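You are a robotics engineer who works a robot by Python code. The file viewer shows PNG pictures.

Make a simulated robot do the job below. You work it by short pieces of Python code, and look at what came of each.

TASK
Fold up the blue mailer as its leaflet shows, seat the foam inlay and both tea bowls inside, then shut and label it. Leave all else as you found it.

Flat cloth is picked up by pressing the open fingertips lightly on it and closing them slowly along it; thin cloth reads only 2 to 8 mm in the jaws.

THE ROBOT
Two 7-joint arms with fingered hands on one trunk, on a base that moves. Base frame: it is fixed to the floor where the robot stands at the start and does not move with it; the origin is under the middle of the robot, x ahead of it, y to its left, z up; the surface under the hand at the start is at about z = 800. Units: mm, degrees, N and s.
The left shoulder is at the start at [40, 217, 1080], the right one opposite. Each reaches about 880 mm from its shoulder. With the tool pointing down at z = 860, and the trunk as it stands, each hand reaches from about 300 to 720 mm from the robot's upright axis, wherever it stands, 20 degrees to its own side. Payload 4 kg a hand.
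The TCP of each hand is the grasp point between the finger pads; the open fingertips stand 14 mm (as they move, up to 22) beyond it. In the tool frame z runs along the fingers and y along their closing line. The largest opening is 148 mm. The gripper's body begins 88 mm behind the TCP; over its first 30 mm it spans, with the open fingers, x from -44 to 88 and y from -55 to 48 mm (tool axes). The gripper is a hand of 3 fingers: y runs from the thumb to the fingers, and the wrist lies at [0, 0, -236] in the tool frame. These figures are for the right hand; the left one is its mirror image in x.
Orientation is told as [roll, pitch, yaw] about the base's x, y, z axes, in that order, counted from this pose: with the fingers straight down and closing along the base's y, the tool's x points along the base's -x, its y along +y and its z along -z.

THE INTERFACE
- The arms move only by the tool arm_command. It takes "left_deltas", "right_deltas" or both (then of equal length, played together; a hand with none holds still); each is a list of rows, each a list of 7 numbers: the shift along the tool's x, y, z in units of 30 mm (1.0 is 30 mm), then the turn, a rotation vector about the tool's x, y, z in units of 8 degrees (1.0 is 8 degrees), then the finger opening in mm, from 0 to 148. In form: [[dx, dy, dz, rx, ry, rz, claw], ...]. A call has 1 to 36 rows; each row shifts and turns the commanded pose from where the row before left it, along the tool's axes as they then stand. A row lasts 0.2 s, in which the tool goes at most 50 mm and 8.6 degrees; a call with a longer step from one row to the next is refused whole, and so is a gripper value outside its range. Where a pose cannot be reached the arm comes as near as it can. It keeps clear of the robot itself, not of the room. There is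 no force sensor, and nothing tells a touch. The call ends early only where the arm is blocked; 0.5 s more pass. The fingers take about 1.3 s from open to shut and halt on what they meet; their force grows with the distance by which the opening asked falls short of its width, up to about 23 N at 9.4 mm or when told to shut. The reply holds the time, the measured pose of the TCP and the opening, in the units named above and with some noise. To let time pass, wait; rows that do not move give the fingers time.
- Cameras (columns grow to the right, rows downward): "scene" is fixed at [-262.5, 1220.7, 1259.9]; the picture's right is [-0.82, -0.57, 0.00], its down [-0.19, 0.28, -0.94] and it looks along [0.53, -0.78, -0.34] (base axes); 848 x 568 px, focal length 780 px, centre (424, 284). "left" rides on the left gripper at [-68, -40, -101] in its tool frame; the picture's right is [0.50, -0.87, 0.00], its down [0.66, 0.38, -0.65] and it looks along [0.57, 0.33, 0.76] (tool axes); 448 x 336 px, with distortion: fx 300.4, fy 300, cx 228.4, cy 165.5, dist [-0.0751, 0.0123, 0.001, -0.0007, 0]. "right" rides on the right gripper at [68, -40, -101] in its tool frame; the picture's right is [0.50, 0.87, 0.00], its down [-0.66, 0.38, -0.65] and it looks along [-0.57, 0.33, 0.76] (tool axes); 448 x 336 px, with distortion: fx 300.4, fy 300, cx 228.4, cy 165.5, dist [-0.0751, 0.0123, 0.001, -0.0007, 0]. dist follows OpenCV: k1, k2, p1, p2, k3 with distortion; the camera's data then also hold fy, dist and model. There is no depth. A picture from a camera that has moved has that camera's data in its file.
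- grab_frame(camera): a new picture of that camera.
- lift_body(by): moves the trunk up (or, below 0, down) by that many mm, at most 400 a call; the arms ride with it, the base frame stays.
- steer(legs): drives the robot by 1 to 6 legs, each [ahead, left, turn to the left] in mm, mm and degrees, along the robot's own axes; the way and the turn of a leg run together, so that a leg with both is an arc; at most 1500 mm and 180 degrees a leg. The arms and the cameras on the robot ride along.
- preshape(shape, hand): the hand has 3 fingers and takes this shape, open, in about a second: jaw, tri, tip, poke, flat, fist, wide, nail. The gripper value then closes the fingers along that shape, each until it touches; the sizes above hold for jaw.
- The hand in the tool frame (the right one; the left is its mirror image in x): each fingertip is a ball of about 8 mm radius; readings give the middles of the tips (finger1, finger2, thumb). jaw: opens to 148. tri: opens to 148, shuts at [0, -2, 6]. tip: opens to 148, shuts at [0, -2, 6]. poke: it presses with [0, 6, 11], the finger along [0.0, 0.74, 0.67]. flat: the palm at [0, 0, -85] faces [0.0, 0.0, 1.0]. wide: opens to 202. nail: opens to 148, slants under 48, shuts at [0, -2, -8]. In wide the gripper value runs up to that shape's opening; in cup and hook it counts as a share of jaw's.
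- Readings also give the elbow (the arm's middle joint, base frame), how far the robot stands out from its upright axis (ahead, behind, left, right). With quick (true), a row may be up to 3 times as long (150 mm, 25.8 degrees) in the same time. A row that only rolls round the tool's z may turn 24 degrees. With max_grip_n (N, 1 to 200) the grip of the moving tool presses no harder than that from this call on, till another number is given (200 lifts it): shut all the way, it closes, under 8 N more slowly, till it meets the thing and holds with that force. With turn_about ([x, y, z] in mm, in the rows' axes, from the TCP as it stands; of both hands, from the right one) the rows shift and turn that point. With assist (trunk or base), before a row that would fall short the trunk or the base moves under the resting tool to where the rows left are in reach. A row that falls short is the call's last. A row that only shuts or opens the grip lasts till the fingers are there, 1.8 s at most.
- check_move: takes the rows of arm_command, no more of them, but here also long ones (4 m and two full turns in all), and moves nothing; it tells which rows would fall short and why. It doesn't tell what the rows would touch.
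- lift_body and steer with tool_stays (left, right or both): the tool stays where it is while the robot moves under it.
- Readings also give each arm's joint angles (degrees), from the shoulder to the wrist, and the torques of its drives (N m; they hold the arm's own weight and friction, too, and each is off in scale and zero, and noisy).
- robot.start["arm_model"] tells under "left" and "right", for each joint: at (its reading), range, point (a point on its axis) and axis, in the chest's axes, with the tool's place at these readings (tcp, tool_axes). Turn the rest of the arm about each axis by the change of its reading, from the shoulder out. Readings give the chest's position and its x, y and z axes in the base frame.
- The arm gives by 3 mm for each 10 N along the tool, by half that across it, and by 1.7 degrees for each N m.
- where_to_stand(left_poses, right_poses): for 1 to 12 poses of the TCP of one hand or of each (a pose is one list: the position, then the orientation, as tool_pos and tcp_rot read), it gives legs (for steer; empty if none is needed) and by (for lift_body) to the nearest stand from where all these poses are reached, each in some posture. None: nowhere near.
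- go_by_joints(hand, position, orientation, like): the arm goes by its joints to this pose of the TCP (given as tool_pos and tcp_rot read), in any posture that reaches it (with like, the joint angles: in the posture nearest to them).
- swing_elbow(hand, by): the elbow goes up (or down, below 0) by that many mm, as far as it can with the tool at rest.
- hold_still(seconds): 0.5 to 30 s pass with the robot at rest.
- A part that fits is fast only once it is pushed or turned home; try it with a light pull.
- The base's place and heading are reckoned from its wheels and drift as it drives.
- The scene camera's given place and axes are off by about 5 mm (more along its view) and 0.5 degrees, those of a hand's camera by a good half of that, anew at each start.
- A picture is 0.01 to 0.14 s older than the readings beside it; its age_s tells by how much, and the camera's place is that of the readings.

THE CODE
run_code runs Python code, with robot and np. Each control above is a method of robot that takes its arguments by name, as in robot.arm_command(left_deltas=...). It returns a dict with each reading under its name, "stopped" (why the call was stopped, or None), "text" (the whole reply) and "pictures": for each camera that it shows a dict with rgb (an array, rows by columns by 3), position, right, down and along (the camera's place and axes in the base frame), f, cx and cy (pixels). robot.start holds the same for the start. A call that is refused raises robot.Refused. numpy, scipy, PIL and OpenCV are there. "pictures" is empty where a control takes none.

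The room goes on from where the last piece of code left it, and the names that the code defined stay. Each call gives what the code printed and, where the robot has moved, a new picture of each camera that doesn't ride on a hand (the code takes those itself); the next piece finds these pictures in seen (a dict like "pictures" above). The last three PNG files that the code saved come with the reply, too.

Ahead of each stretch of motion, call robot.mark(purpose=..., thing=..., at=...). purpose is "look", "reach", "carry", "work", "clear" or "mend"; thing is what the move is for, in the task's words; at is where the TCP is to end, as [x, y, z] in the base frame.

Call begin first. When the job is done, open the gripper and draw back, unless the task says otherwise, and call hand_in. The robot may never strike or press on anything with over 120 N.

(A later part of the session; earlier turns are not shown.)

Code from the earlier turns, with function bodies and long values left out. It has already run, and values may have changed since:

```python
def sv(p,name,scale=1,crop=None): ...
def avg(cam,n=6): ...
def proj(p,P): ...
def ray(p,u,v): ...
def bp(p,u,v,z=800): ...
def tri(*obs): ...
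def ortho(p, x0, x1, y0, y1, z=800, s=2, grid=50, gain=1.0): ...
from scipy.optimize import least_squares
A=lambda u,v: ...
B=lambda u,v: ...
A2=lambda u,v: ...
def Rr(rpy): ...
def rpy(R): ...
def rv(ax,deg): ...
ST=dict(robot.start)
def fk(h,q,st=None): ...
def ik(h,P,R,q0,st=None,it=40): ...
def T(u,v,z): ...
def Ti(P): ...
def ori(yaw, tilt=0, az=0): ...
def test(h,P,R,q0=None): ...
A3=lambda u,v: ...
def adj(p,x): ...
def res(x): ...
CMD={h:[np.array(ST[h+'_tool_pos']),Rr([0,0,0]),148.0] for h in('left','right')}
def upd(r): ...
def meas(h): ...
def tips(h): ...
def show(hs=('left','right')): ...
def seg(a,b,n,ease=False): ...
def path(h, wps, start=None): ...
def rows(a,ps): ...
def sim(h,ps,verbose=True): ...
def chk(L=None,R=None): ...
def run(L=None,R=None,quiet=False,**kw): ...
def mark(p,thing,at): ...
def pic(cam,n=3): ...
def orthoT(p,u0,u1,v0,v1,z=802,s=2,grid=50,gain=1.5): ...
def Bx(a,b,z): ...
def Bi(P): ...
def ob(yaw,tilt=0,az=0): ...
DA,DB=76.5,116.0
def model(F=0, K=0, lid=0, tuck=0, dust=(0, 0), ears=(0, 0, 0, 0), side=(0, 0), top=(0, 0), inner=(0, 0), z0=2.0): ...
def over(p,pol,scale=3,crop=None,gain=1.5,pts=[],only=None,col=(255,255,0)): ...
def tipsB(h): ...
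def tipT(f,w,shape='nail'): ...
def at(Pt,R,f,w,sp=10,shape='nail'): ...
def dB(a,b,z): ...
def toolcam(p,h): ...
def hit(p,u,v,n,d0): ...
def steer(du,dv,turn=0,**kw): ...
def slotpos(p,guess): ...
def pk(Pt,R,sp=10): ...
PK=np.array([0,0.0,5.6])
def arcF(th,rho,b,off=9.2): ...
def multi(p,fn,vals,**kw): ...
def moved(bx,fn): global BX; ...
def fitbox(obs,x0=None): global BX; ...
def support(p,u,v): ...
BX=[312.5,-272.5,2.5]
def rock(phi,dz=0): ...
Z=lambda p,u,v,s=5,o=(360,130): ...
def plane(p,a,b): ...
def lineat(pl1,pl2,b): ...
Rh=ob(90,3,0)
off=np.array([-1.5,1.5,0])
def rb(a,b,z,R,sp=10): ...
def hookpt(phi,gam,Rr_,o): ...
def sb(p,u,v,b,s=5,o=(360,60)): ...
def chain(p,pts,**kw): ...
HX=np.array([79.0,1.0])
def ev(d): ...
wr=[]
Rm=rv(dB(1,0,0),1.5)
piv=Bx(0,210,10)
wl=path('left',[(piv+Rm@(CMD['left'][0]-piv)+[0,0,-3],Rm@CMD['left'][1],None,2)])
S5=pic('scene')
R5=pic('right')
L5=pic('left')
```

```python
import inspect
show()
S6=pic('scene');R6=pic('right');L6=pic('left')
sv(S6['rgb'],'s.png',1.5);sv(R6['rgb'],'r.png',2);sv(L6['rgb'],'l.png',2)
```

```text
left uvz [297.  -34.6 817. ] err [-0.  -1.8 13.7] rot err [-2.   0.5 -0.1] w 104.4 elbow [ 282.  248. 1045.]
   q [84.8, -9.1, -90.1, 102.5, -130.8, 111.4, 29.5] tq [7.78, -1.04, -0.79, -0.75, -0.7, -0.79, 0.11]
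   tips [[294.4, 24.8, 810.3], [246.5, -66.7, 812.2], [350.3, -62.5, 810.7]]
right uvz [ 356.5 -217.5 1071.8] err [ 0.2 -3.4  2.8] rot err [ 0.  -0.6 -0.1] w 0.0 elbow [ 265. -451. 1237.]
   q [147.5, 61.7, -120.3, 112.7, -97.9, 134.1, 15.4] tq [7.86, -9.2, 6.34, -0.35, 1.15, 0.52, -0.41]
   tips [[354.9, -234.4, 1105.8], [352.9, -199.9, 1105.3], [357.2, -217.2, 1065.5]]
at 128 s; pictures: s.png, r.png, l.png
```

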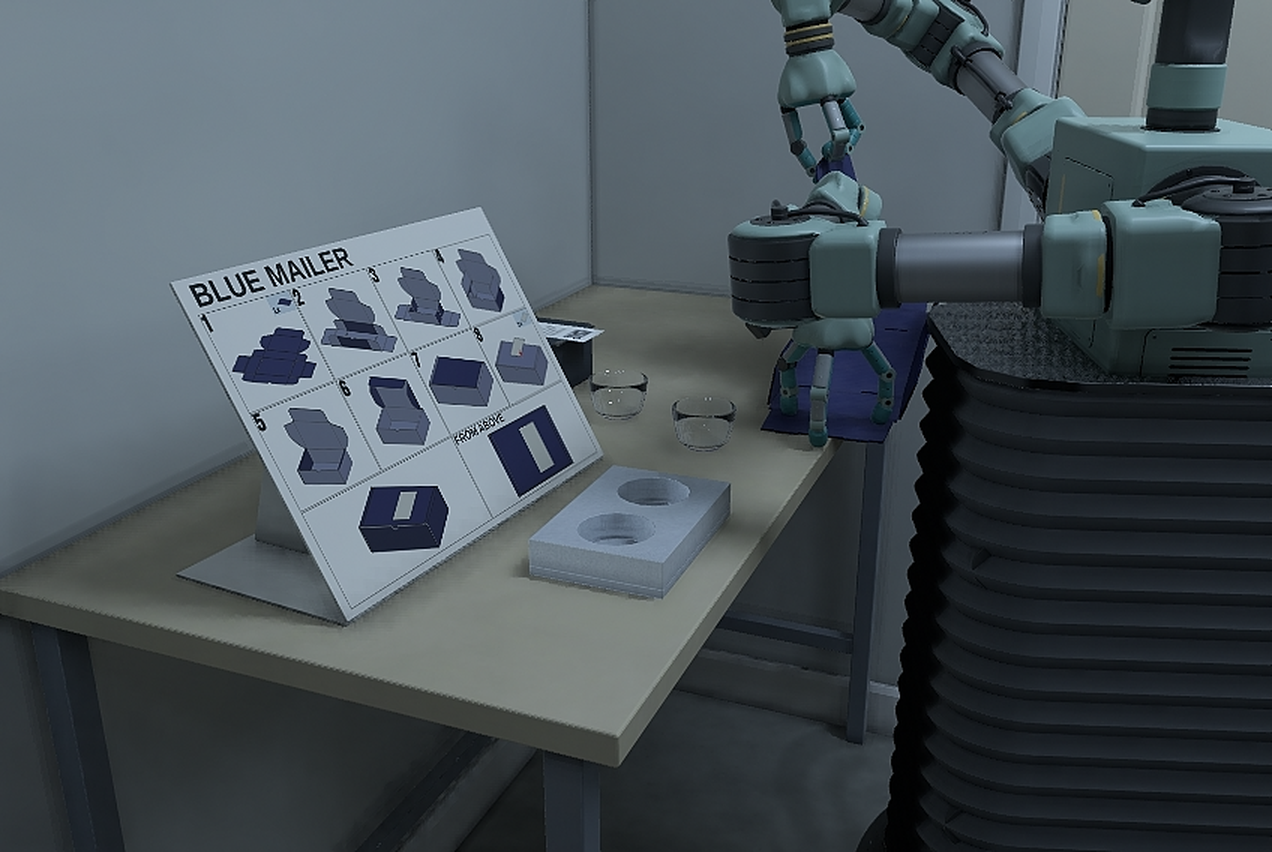

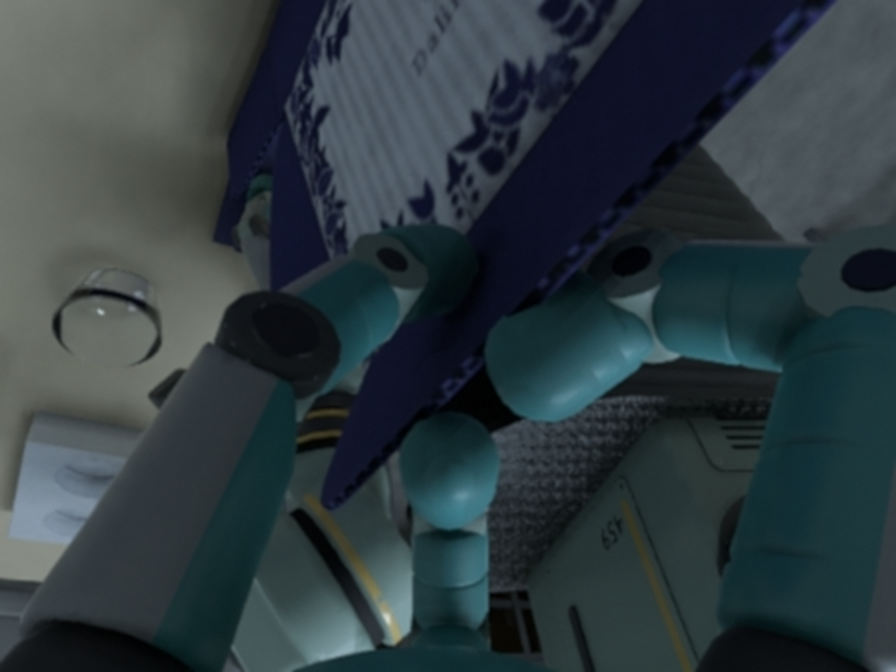

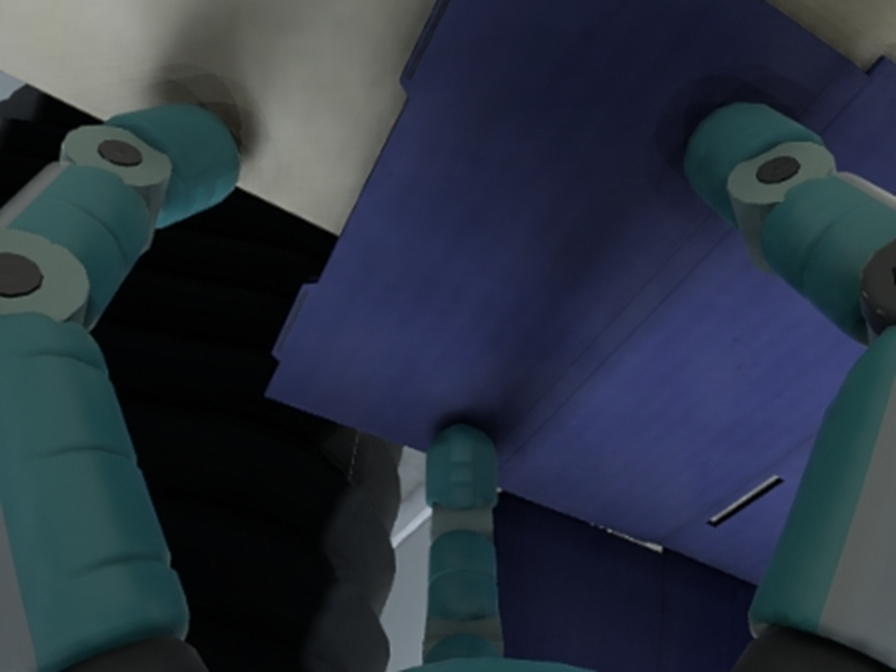

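```python
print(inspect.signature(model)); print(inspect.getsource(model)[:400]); print(off, HX, PK, BX)
im=np.clip(R6['rgb']*2.5,0,255); sv(im,'r.png',3)
pol=model(73,85,20,5,(0,0),(0,0,0,0),(0,0),(0,0),(0,0))
sv(over(R6,pol,scale=3,gain=2.5),'o.png')
sv(np.clip(S6['rgb']*2,0,255),'s.png',5,(470,30,660,310))
```

```text
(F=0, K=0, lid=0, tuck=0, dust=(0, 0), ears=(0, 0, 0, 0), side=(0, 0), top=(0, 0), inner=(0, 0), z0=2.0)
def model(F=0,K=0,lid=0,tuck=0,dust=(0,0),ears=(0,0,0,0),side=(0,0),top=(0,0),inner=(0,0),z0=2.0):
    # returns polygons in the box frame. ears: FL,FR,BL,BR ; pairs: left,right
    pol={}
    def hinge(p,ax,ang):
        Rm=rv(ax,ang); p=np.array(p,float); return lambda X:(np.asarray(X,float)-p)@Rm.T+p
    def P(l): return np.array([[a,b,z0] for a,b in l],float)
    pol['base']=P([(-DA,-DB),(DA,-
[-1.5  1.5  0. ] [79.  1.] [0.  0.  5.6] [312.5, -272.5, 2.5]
at 128 s; pictures: r.png, o.png, s.png
```

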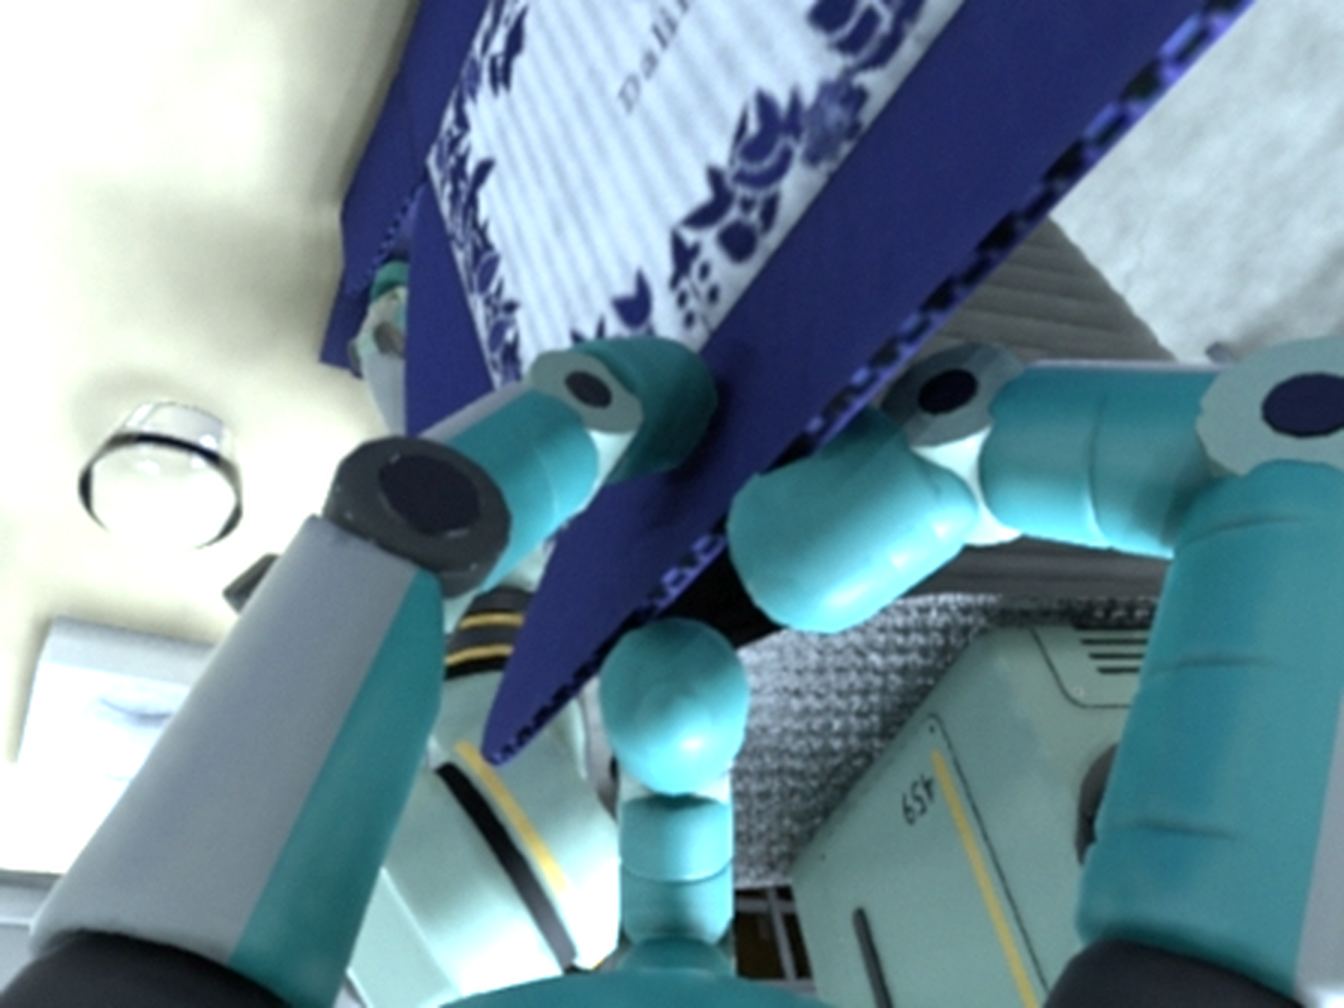

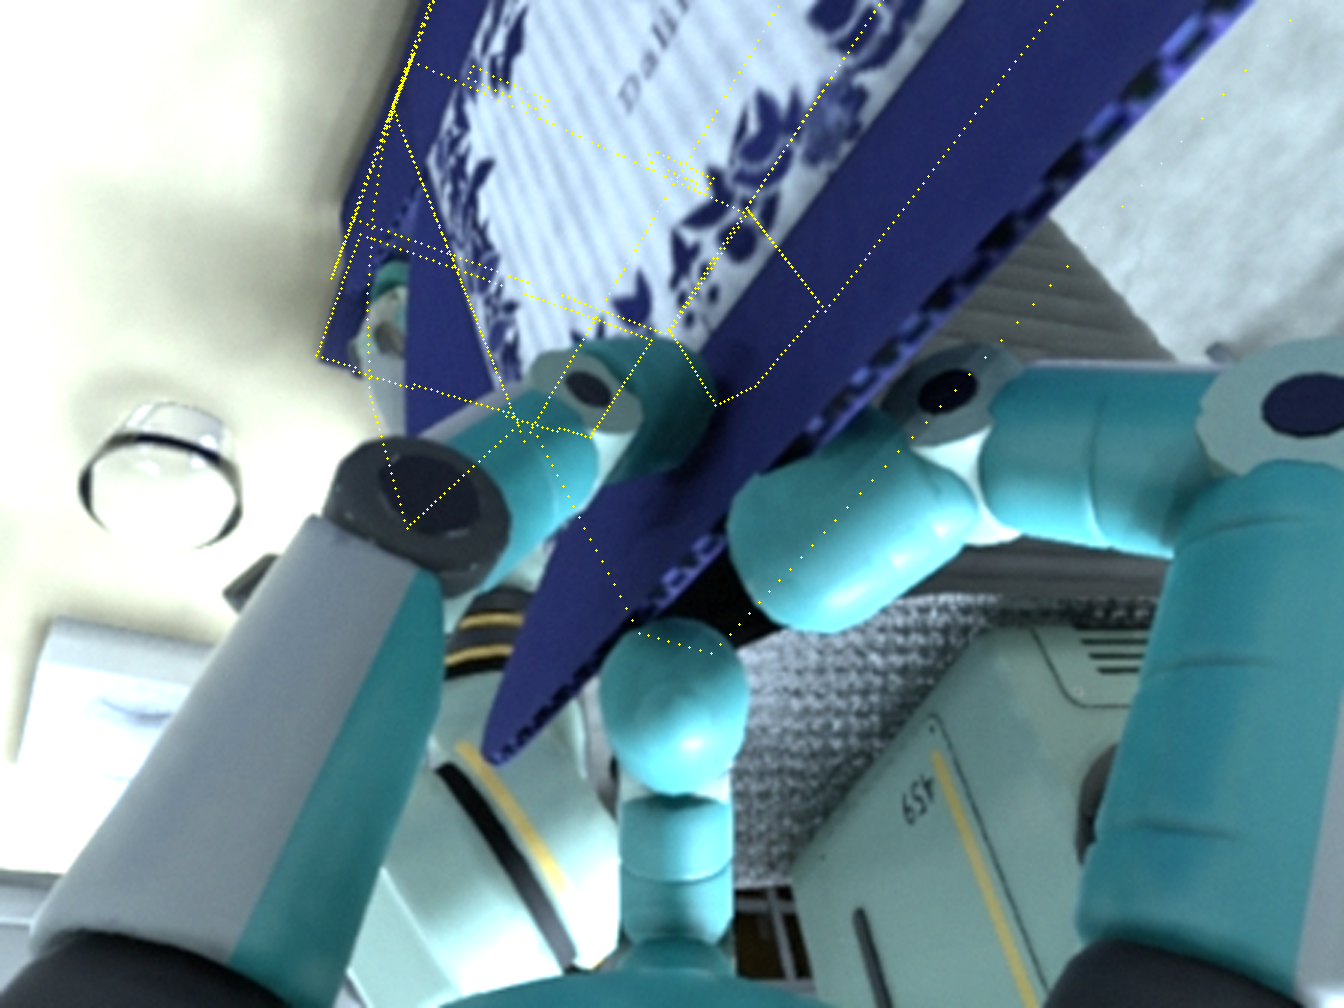

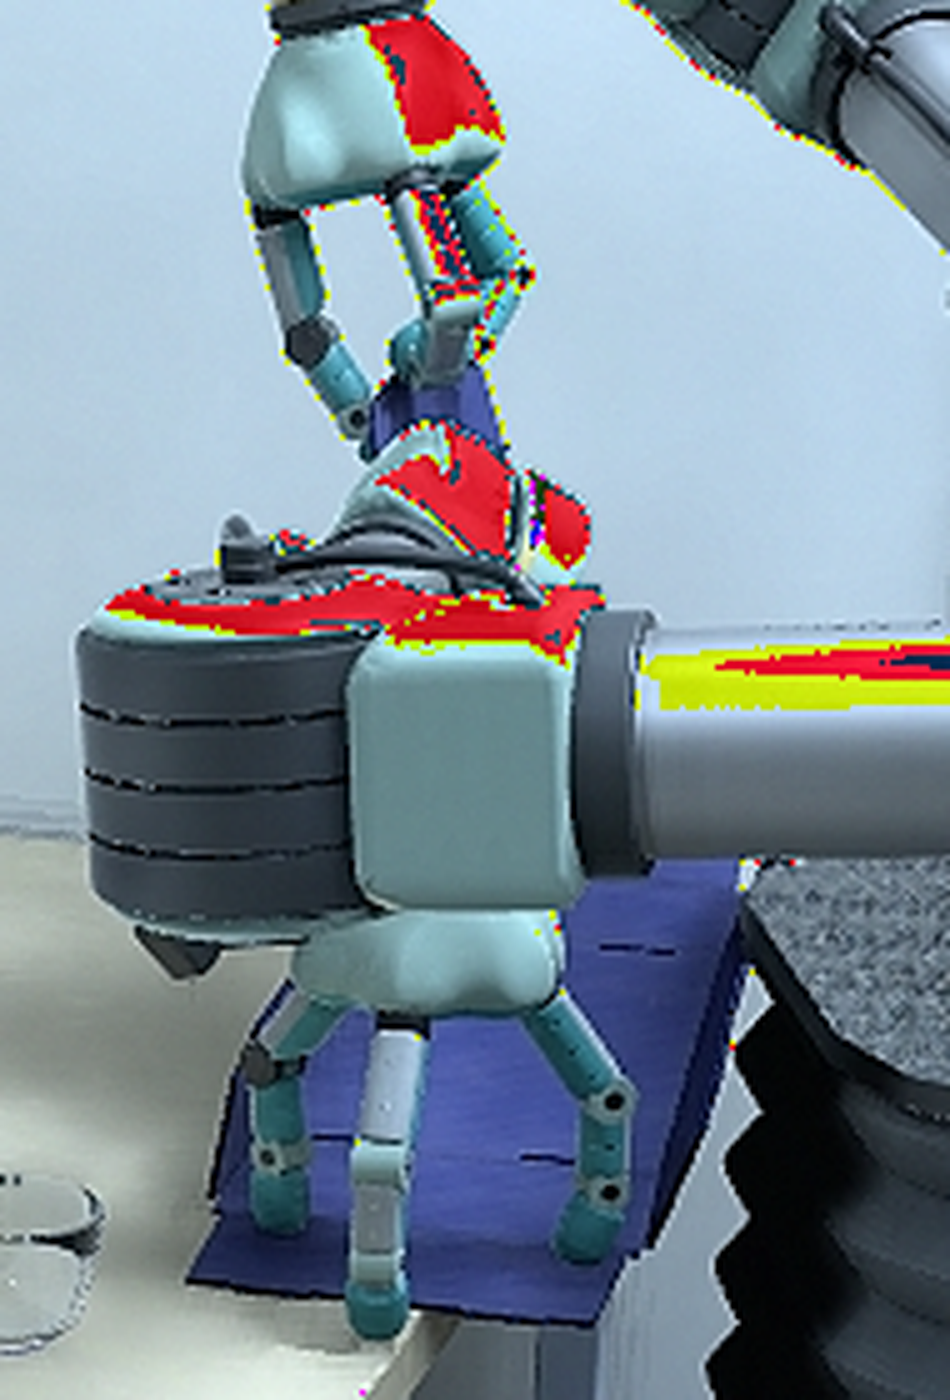

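```python
def chainpts(K,lid,tuck,d=0):
    H=np.array([DA,1.2]); A=H+72*np.array([np.cos(np.radians(K)),np.sin(np.radians(K))])
    B=A+146*ev(K+lid); C=B+68*ev(K+lid+tuck); return H,A,B,C
def dline(p,uv,P0,P1):
    r=ray(p,*uv); n=np.cross(P1-P0,r); n/=np.linalg.norm(n); return (P0-p['position'])@n
def dpt(p,uv,P):
    d=(P-p['position'])@p['along']; return list((proj(p,P)-uv)*d/p['f'])
def res(x):
    H,A,B,C=chainpts(*x[:3]); r=[]
    f=lambda Q,b:Bx(Q[0],b,Q[1])
    r+=dpt(R6,np.array([428,165])/3,f(A,105.5+x[3]))
    for uv in [(965,0),(705,345)]: r.append(dline(R6,np.array(uv)/3,f(B,0),f(B,50)))
    for uv in [(1235,0),(870,385),(520,745)]: r.append(dline(R6,np.array(uv)/3,f(C,0),f(C,50)))
    r.append(dline(R6,np.array((500,385))/3,f(A,105.5+x[3]),f(B,105.5+x[3])))
    r.append(x[3]*0.3)
    return r
o=least_squares(res,[85,20,5,0]); print(o.x.round(1),np.round(o.fun,1))
print([q.round(1) for q in chainpts(*o.x[:3])])
print([Bi(t).round(1) for t in tipsB('right')])
pol=model(73,*o.x[:3]); sv(over(R6,pol,scale=3,gain=2.5),'o.png')
sv(over(S6,pol,scale=5,crop=(470,30,660,310)),'s.png')
```

```text
[ 97.8  10.7 -30.3  17.9] [-1.7  2.6 -4.4 -1.2 -4.4 -1.2  5.4  6.7  5.4]
[array([76.5,  1.2]), array([66.7, 72.5]), array([ 20.4, 211. ]), array([ 34.3, 277.5])]
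[array([ 44. ,  36.3, 305.8]), array([ 43.6,  70.8, 305.3]), array([ 47.1,  53.3, 265.5])]
at 128 s; pictures: o.png, s.png
```

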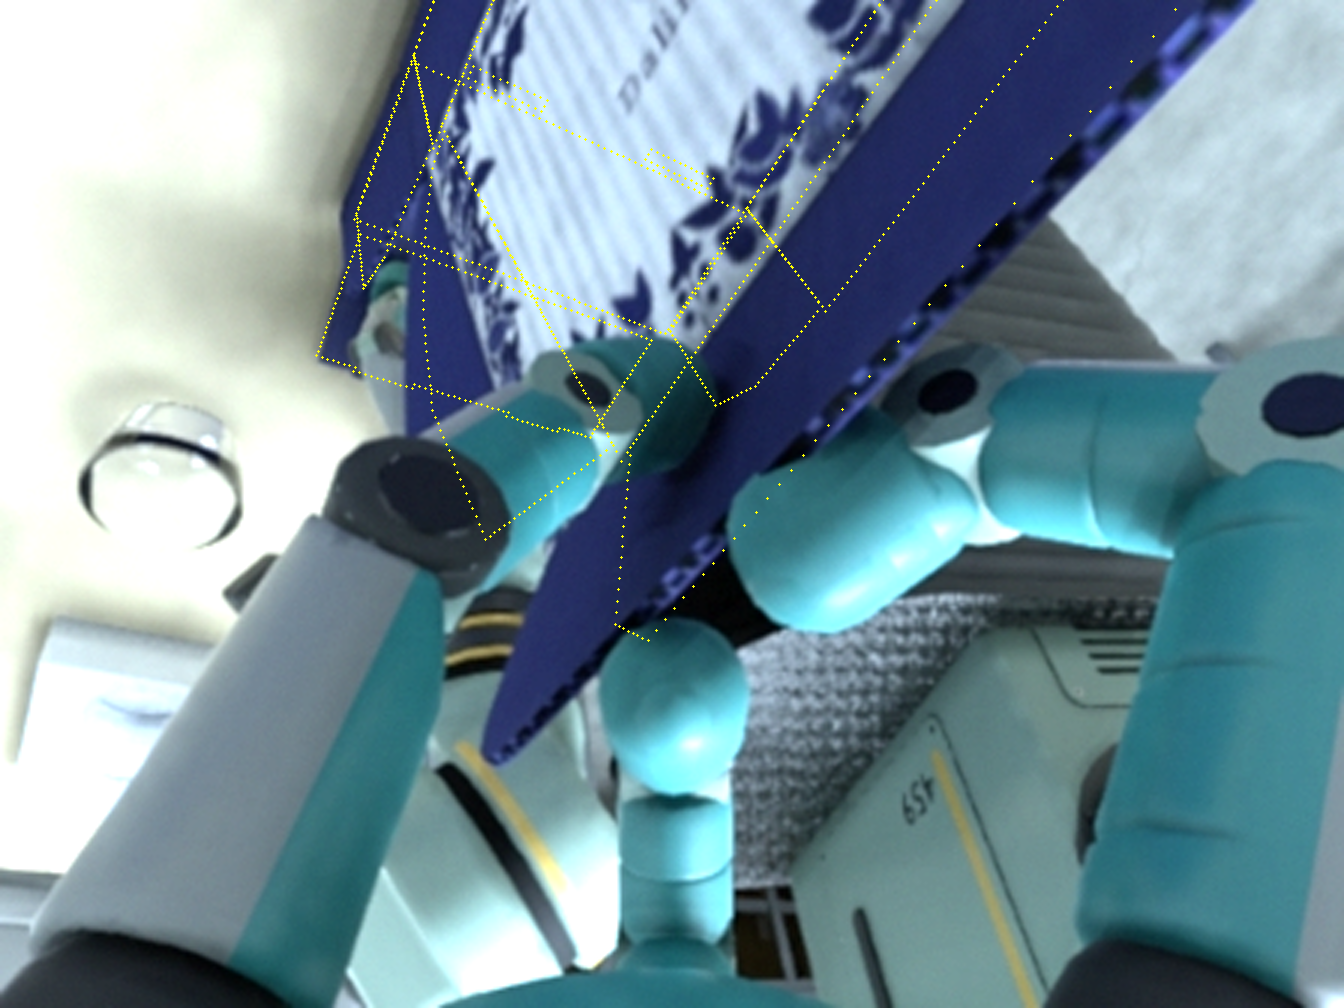

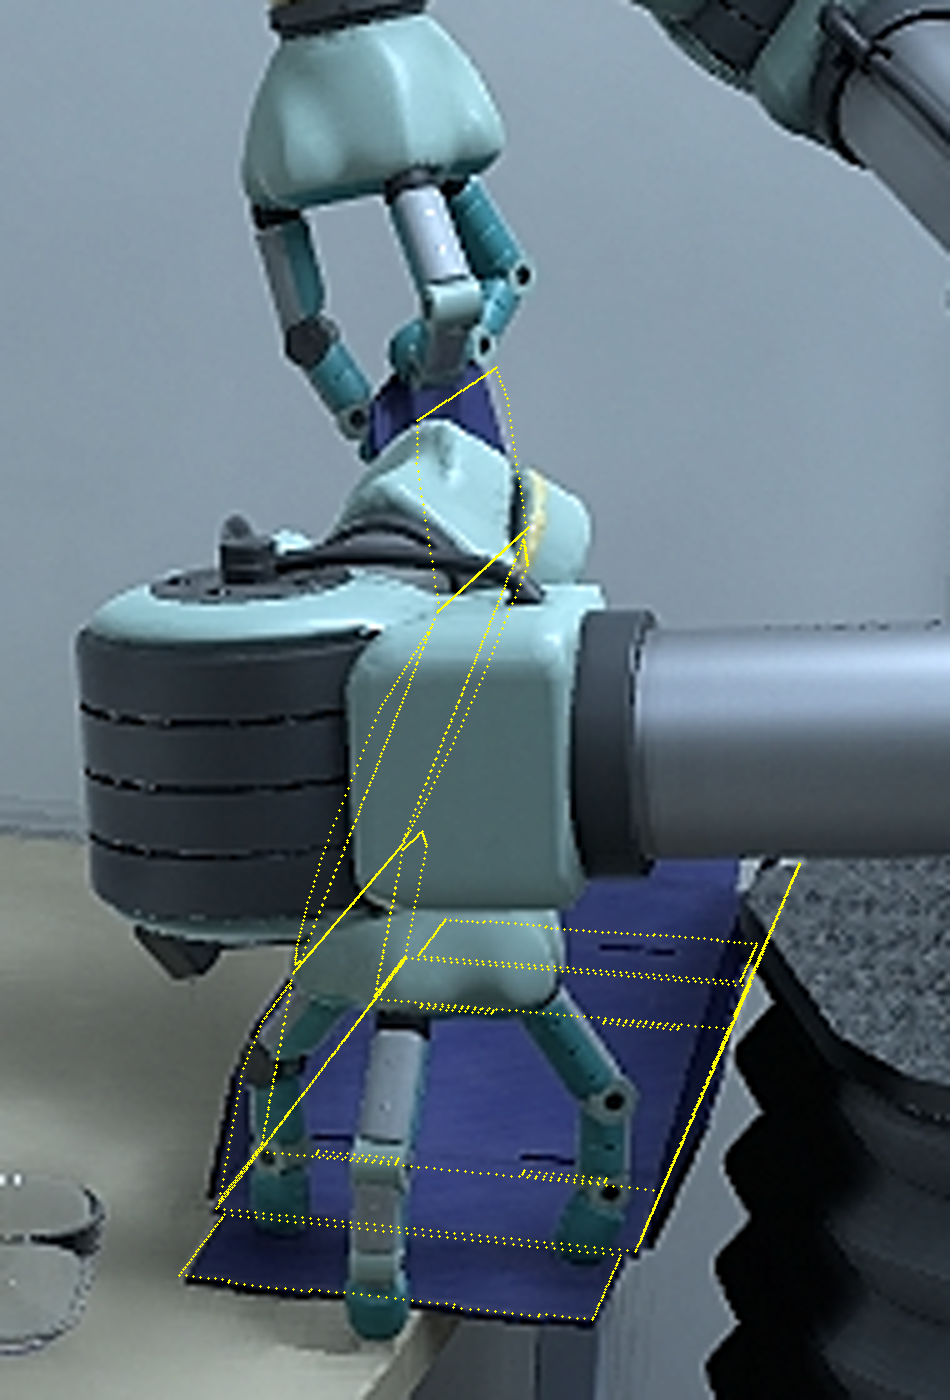

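```python
def onb(p,u,v,b):
    r=ray(p,u,v); o=Bi(p['position']); d=Bi(p['position']+r)-o; return o+d*(b-o[1])/d[1]
c=lambda x,y:(470+x/5,30+y/5)
for n,xy,b in [('BLslot',(312,1137),110.5),('FLs',(520,1157),110.5),('FLs',(572,1161),110.5),('FRs',(600,946),-110.5),('FRs',(673,951),-110.5),('corner',(188,1280),265),('corner',(597,1322),265),('out',(212,1195),189),('out',(655,1245),189)]:
    print(n,onb(S6,*c(*xy),b).round(1))
sv(np.clip(S6['rgb'].astype(float)*1.8,0,255),'s.png',8,(500,185,640,305))
sv(over(L6,model(73,90,10,0),scale=3,gain=2),'l.png')
```

```text
BLslot [ 57.3 110.5   8.2]
FLs [-22.6 110.5   8.2]
FLs [-42.1 110.5   8.6]
FRs [ -19.9 -110.5   35.4]
FRs [ -50.6 -110.5   35.7]
corner [ 68.8 265.    0.6]
corner [-73.6 265.    1.5]
out [ 78.2 189.    7.2]
out [-83.2 189.    5.3]
at 128 s; pictures: s.png, l.png
```

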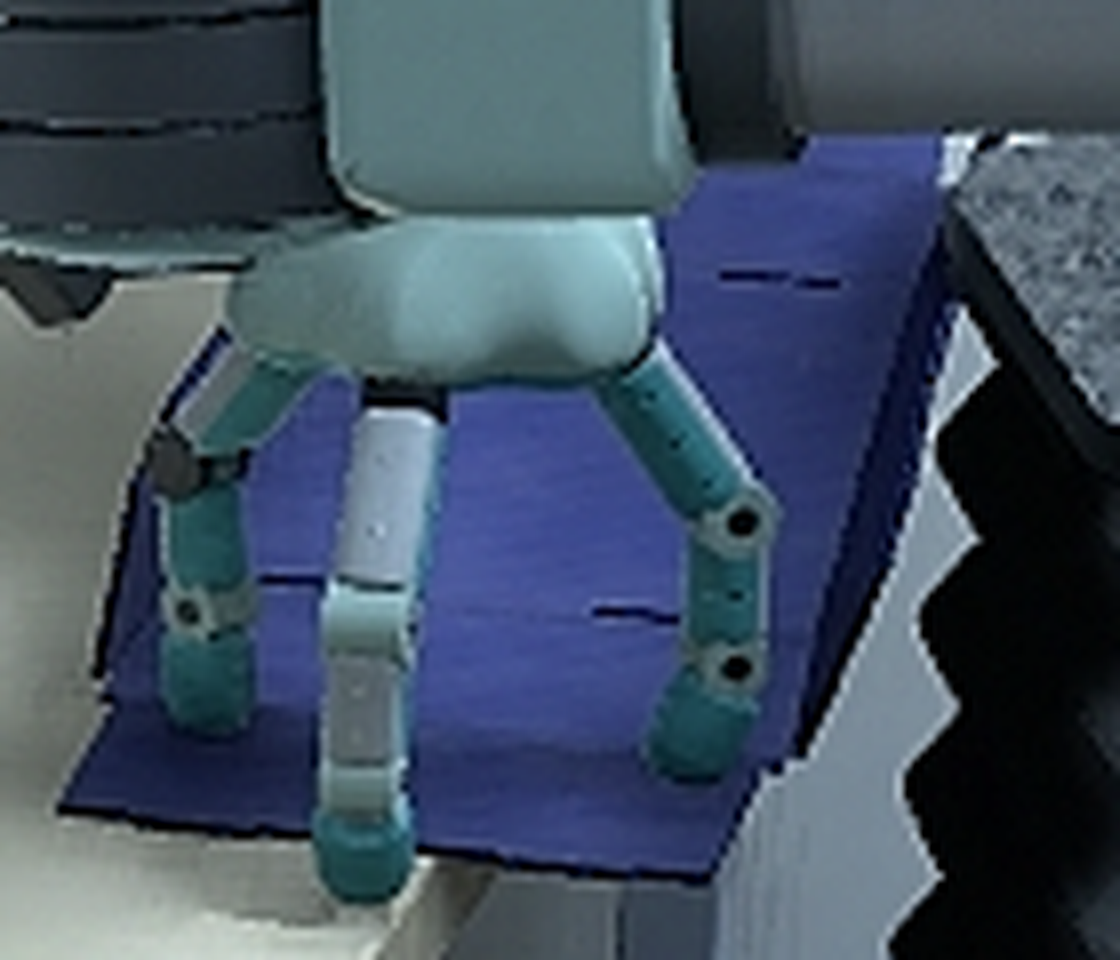

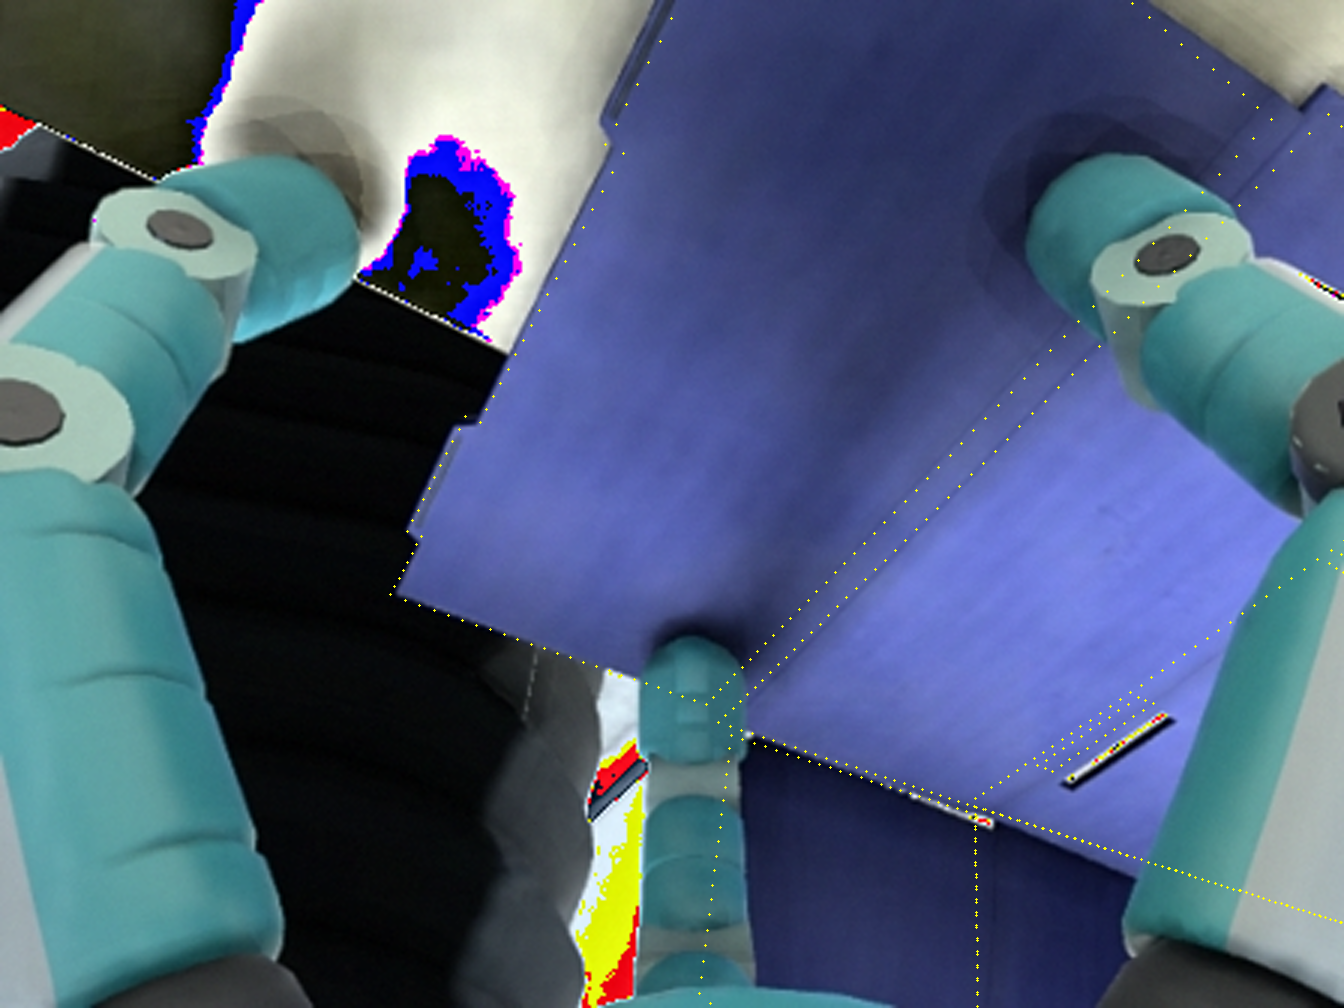

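```python
def tiltpol(pol,phi,b0=170):
    Rm=rv([1,0,0],-phi); p=np.array([0,b0,2.]); return {k:(g if k.startswith(('in0','out0')) else (g-p)@Rm.T+p) for k,g in pol.items()}
def res(x):
    H,A,B,C=chainpts(*x[:3]); r=[]; Rm=rv([1,0,0],-x[3]); p=np.array([0,170,2.])
    f=lambda Q,b:Bx(*(Rm@(np.array([Q[0]+x[4],b,Q[1]])-p)+p))
    r+=dpt(R6,np.array([428,165])/3,f(A,105.5+x[5]))
    for uv in [(965,0),(705,345)]: r.append(dline(R6,np.array(uv)/3,f(B,0),f(B,50)))
    for uv in [(1235,0),(870,385),(520,745)]: r.append(dline(R6,np.array(uv)/3,f(C,0),f(C,50)))
    r.append(dline(R6,np.array((500,385))/3,f(A,105.5+x[5]),f(B,105.5+x[5])))
    r+=[(x[3]-7)*1,x[4]*0.5,x[5]*.5]
    return r
o=least_squares(res,[85,20,5,7,0,0]); print(o.x.round(1),np.round(o.fun,1))
print([q.round(1) for q in chainpts(*o.x[:3])])
pol=tiltpol(model(73,*o.x[:3]),o.x[3]); sv(over(R6,pol,scale=3,gain=2.5),'o.png')
sv(over(S6,pol,scale=5,crop=(470,30,660,310)),'s.png')
```

```text
[ 97.5   7.9 -32.7   6.2  -0.2   2.6] [ 0.4 -0.9  0.7 -0.4  0.6  0.  -0.6 -0.4 -0.8 -0.1  1.3]
[array([76.5,  1.2]), array([67.1, 72.6]), array([ 28.3, 213.3]), array([ 48.5, 278.2])]
at 128 s; pictures: o.png, s.png
```

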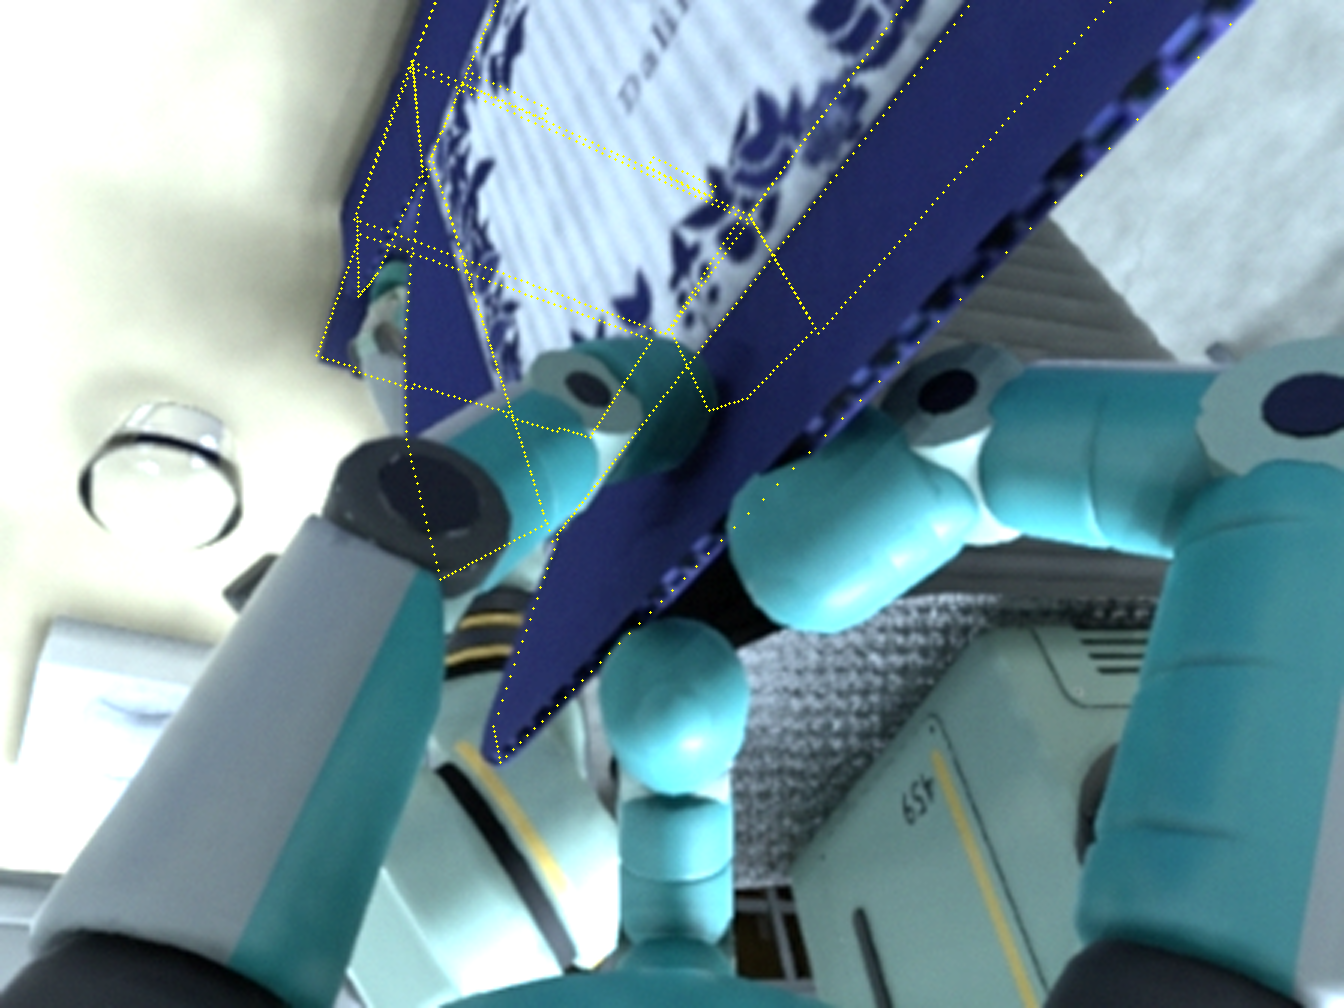

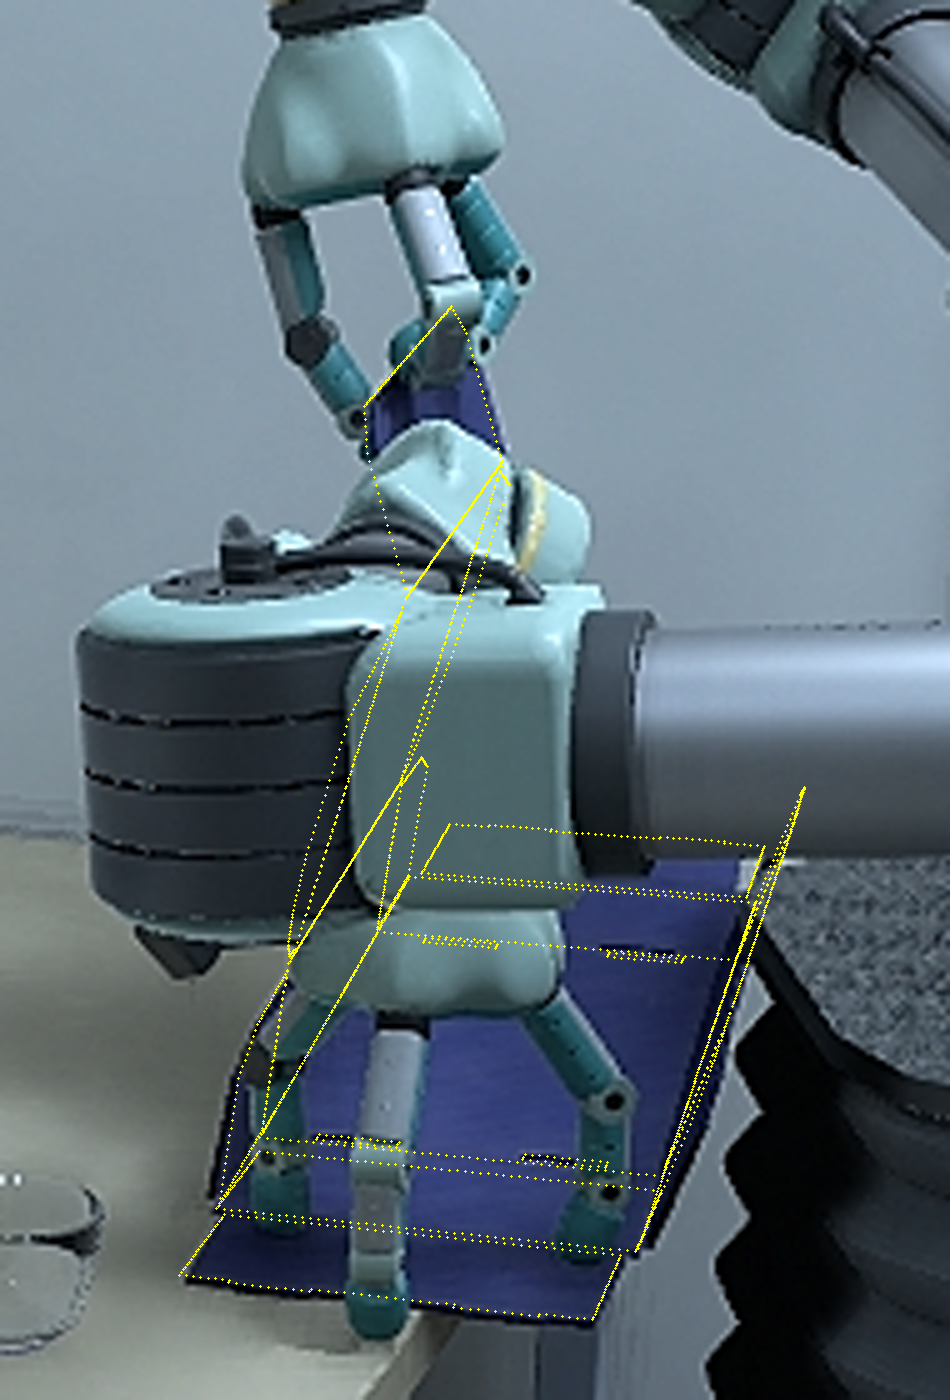

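```python
print([j['range'] for j in robot.start['arm_model']['right']['joints']] if 'joints' in robot.start['arm_model']['right'] else robot.start['arm_model']['right'])
def thumbAt(K,lid,d,o=9.5):
    A=HX+72*ev(K); return A+d*ev(K+lid)+o*ev(K+lid-90)
sched=[(93,12,185,32,60),(97,14,150,32,66),(105,16,115,30,72),(115,18,78,26,76),(125,18,45,20,78),(136,16,16,14,78)]
wps=[rb(45,54,261,ob(90,24,180),5)]
for K,l,d,t,b in sched:
    q=thumbAt(K,l,d); print(K,q.round(1)); wps.append(rb(q[0],b,q[1],ob(90,t,180),9))
ps=path('right',wps); print(len(ps)); chk(R=ps)
```

```text
{'at': [100.83, 19.07, -89.84, 84.14, -119.13, 116.15, 116.71], 'range': [[-66.0, 170.0], [-23.0, 147.0], [-147.0, 147.0], [2.0, 144.0], [-164.0, 164.0], [-164.0, 164.0], [-172.0, 172.0]], 'point': [[35.1, -147.5, 0.8], [35.1, -217.7, 0.8], [136.7, -253.5, 20.7], [383.5, -308.6, 69.1], [446.9, -240.7, 81.8], [525.0, -69.4, 97.8], [525.4, -69.4, 42.8]], 'axis': [[0.0, -1.0, -0.001], [0.1924, 0.001, -0.9813], [0.9275, -0.3269, 0.1815], [-0.1933, -0.0036, 0.9811], [0.4131, 0.9067, 0.0847], [-0.385, 0.774, -0.5027], [0.0085, 0.001, -1.0]], 'slides': [False, False, False, False, False, False, False], 'tcp': [527.0, -69.2, -137.9], 'tool_axes': [[-1.0, 0.0, -0.0085], [0.0, 1.0, 0.001], [0.0085, 0.001, -1.0]]}
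93 [ 36.5 254.1]
97 [ 25.3 215.9]
105 [  9.3 174. ]
115 [  2.3 129.8]
125 [ 7.5 94.6]
136 [17.5 66.9]
30
right 30 rows; ik err 0.3 elbow v -453.0 -419.0 z 1149.0 end [ 303. -453. 1149.] q [ 119.   66. -121.  131. -101.  100.   44.]
   every row is in reach
at 128 s; pictures: scene
```

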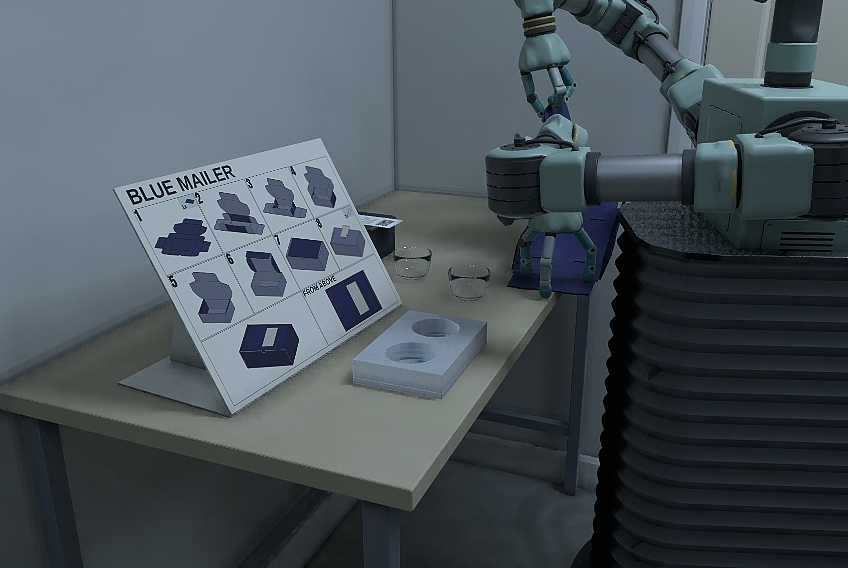

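```python
mark('work','blue mailer: back wall',wps[3][0])
run(R=path('right',wps[:4]))
S6=pic('scene');R6=pic('right');L6=pic('left')
pol=model(73,105,16,-5); sv(over(R6,pol,scale=3,gain=2.0),'o.png')
sv(over(S6,pol,scale=5,crop=(470,30,660,310)),'s.png')
print([Bi(t).round(1) for t in tipsB('right')])
```

```text
>> ["right joints allow a turn about the tool's z of: [150.0, -190.0]"]
right uvz [ 317.8 -199.3  982.6] err [-2.  -0.7  3.7] rot err [ 0.5  0.  -0.1] w 0.0 elbow [ 300. -441. 1190.]
   q [129.3, 63.0, -119.7, 117.0, -88.3, 124.5, 23.2] tq [9.37, -7.92, 6.17, -0.67, -0.1, -0.3, -0.33]
   tips [[325.9, -214.8, 1016.2], [325.4, -183.3, 1016.2], [315.4, -199.4, 975.2]]
[array([ 15.9,  57.1, 216.2]), array([ 16.8,  88.6, 216.2]), array([  6.1,  72.9, 175.2])]
at 132 s; pictures: scene, o.png, s.png
```

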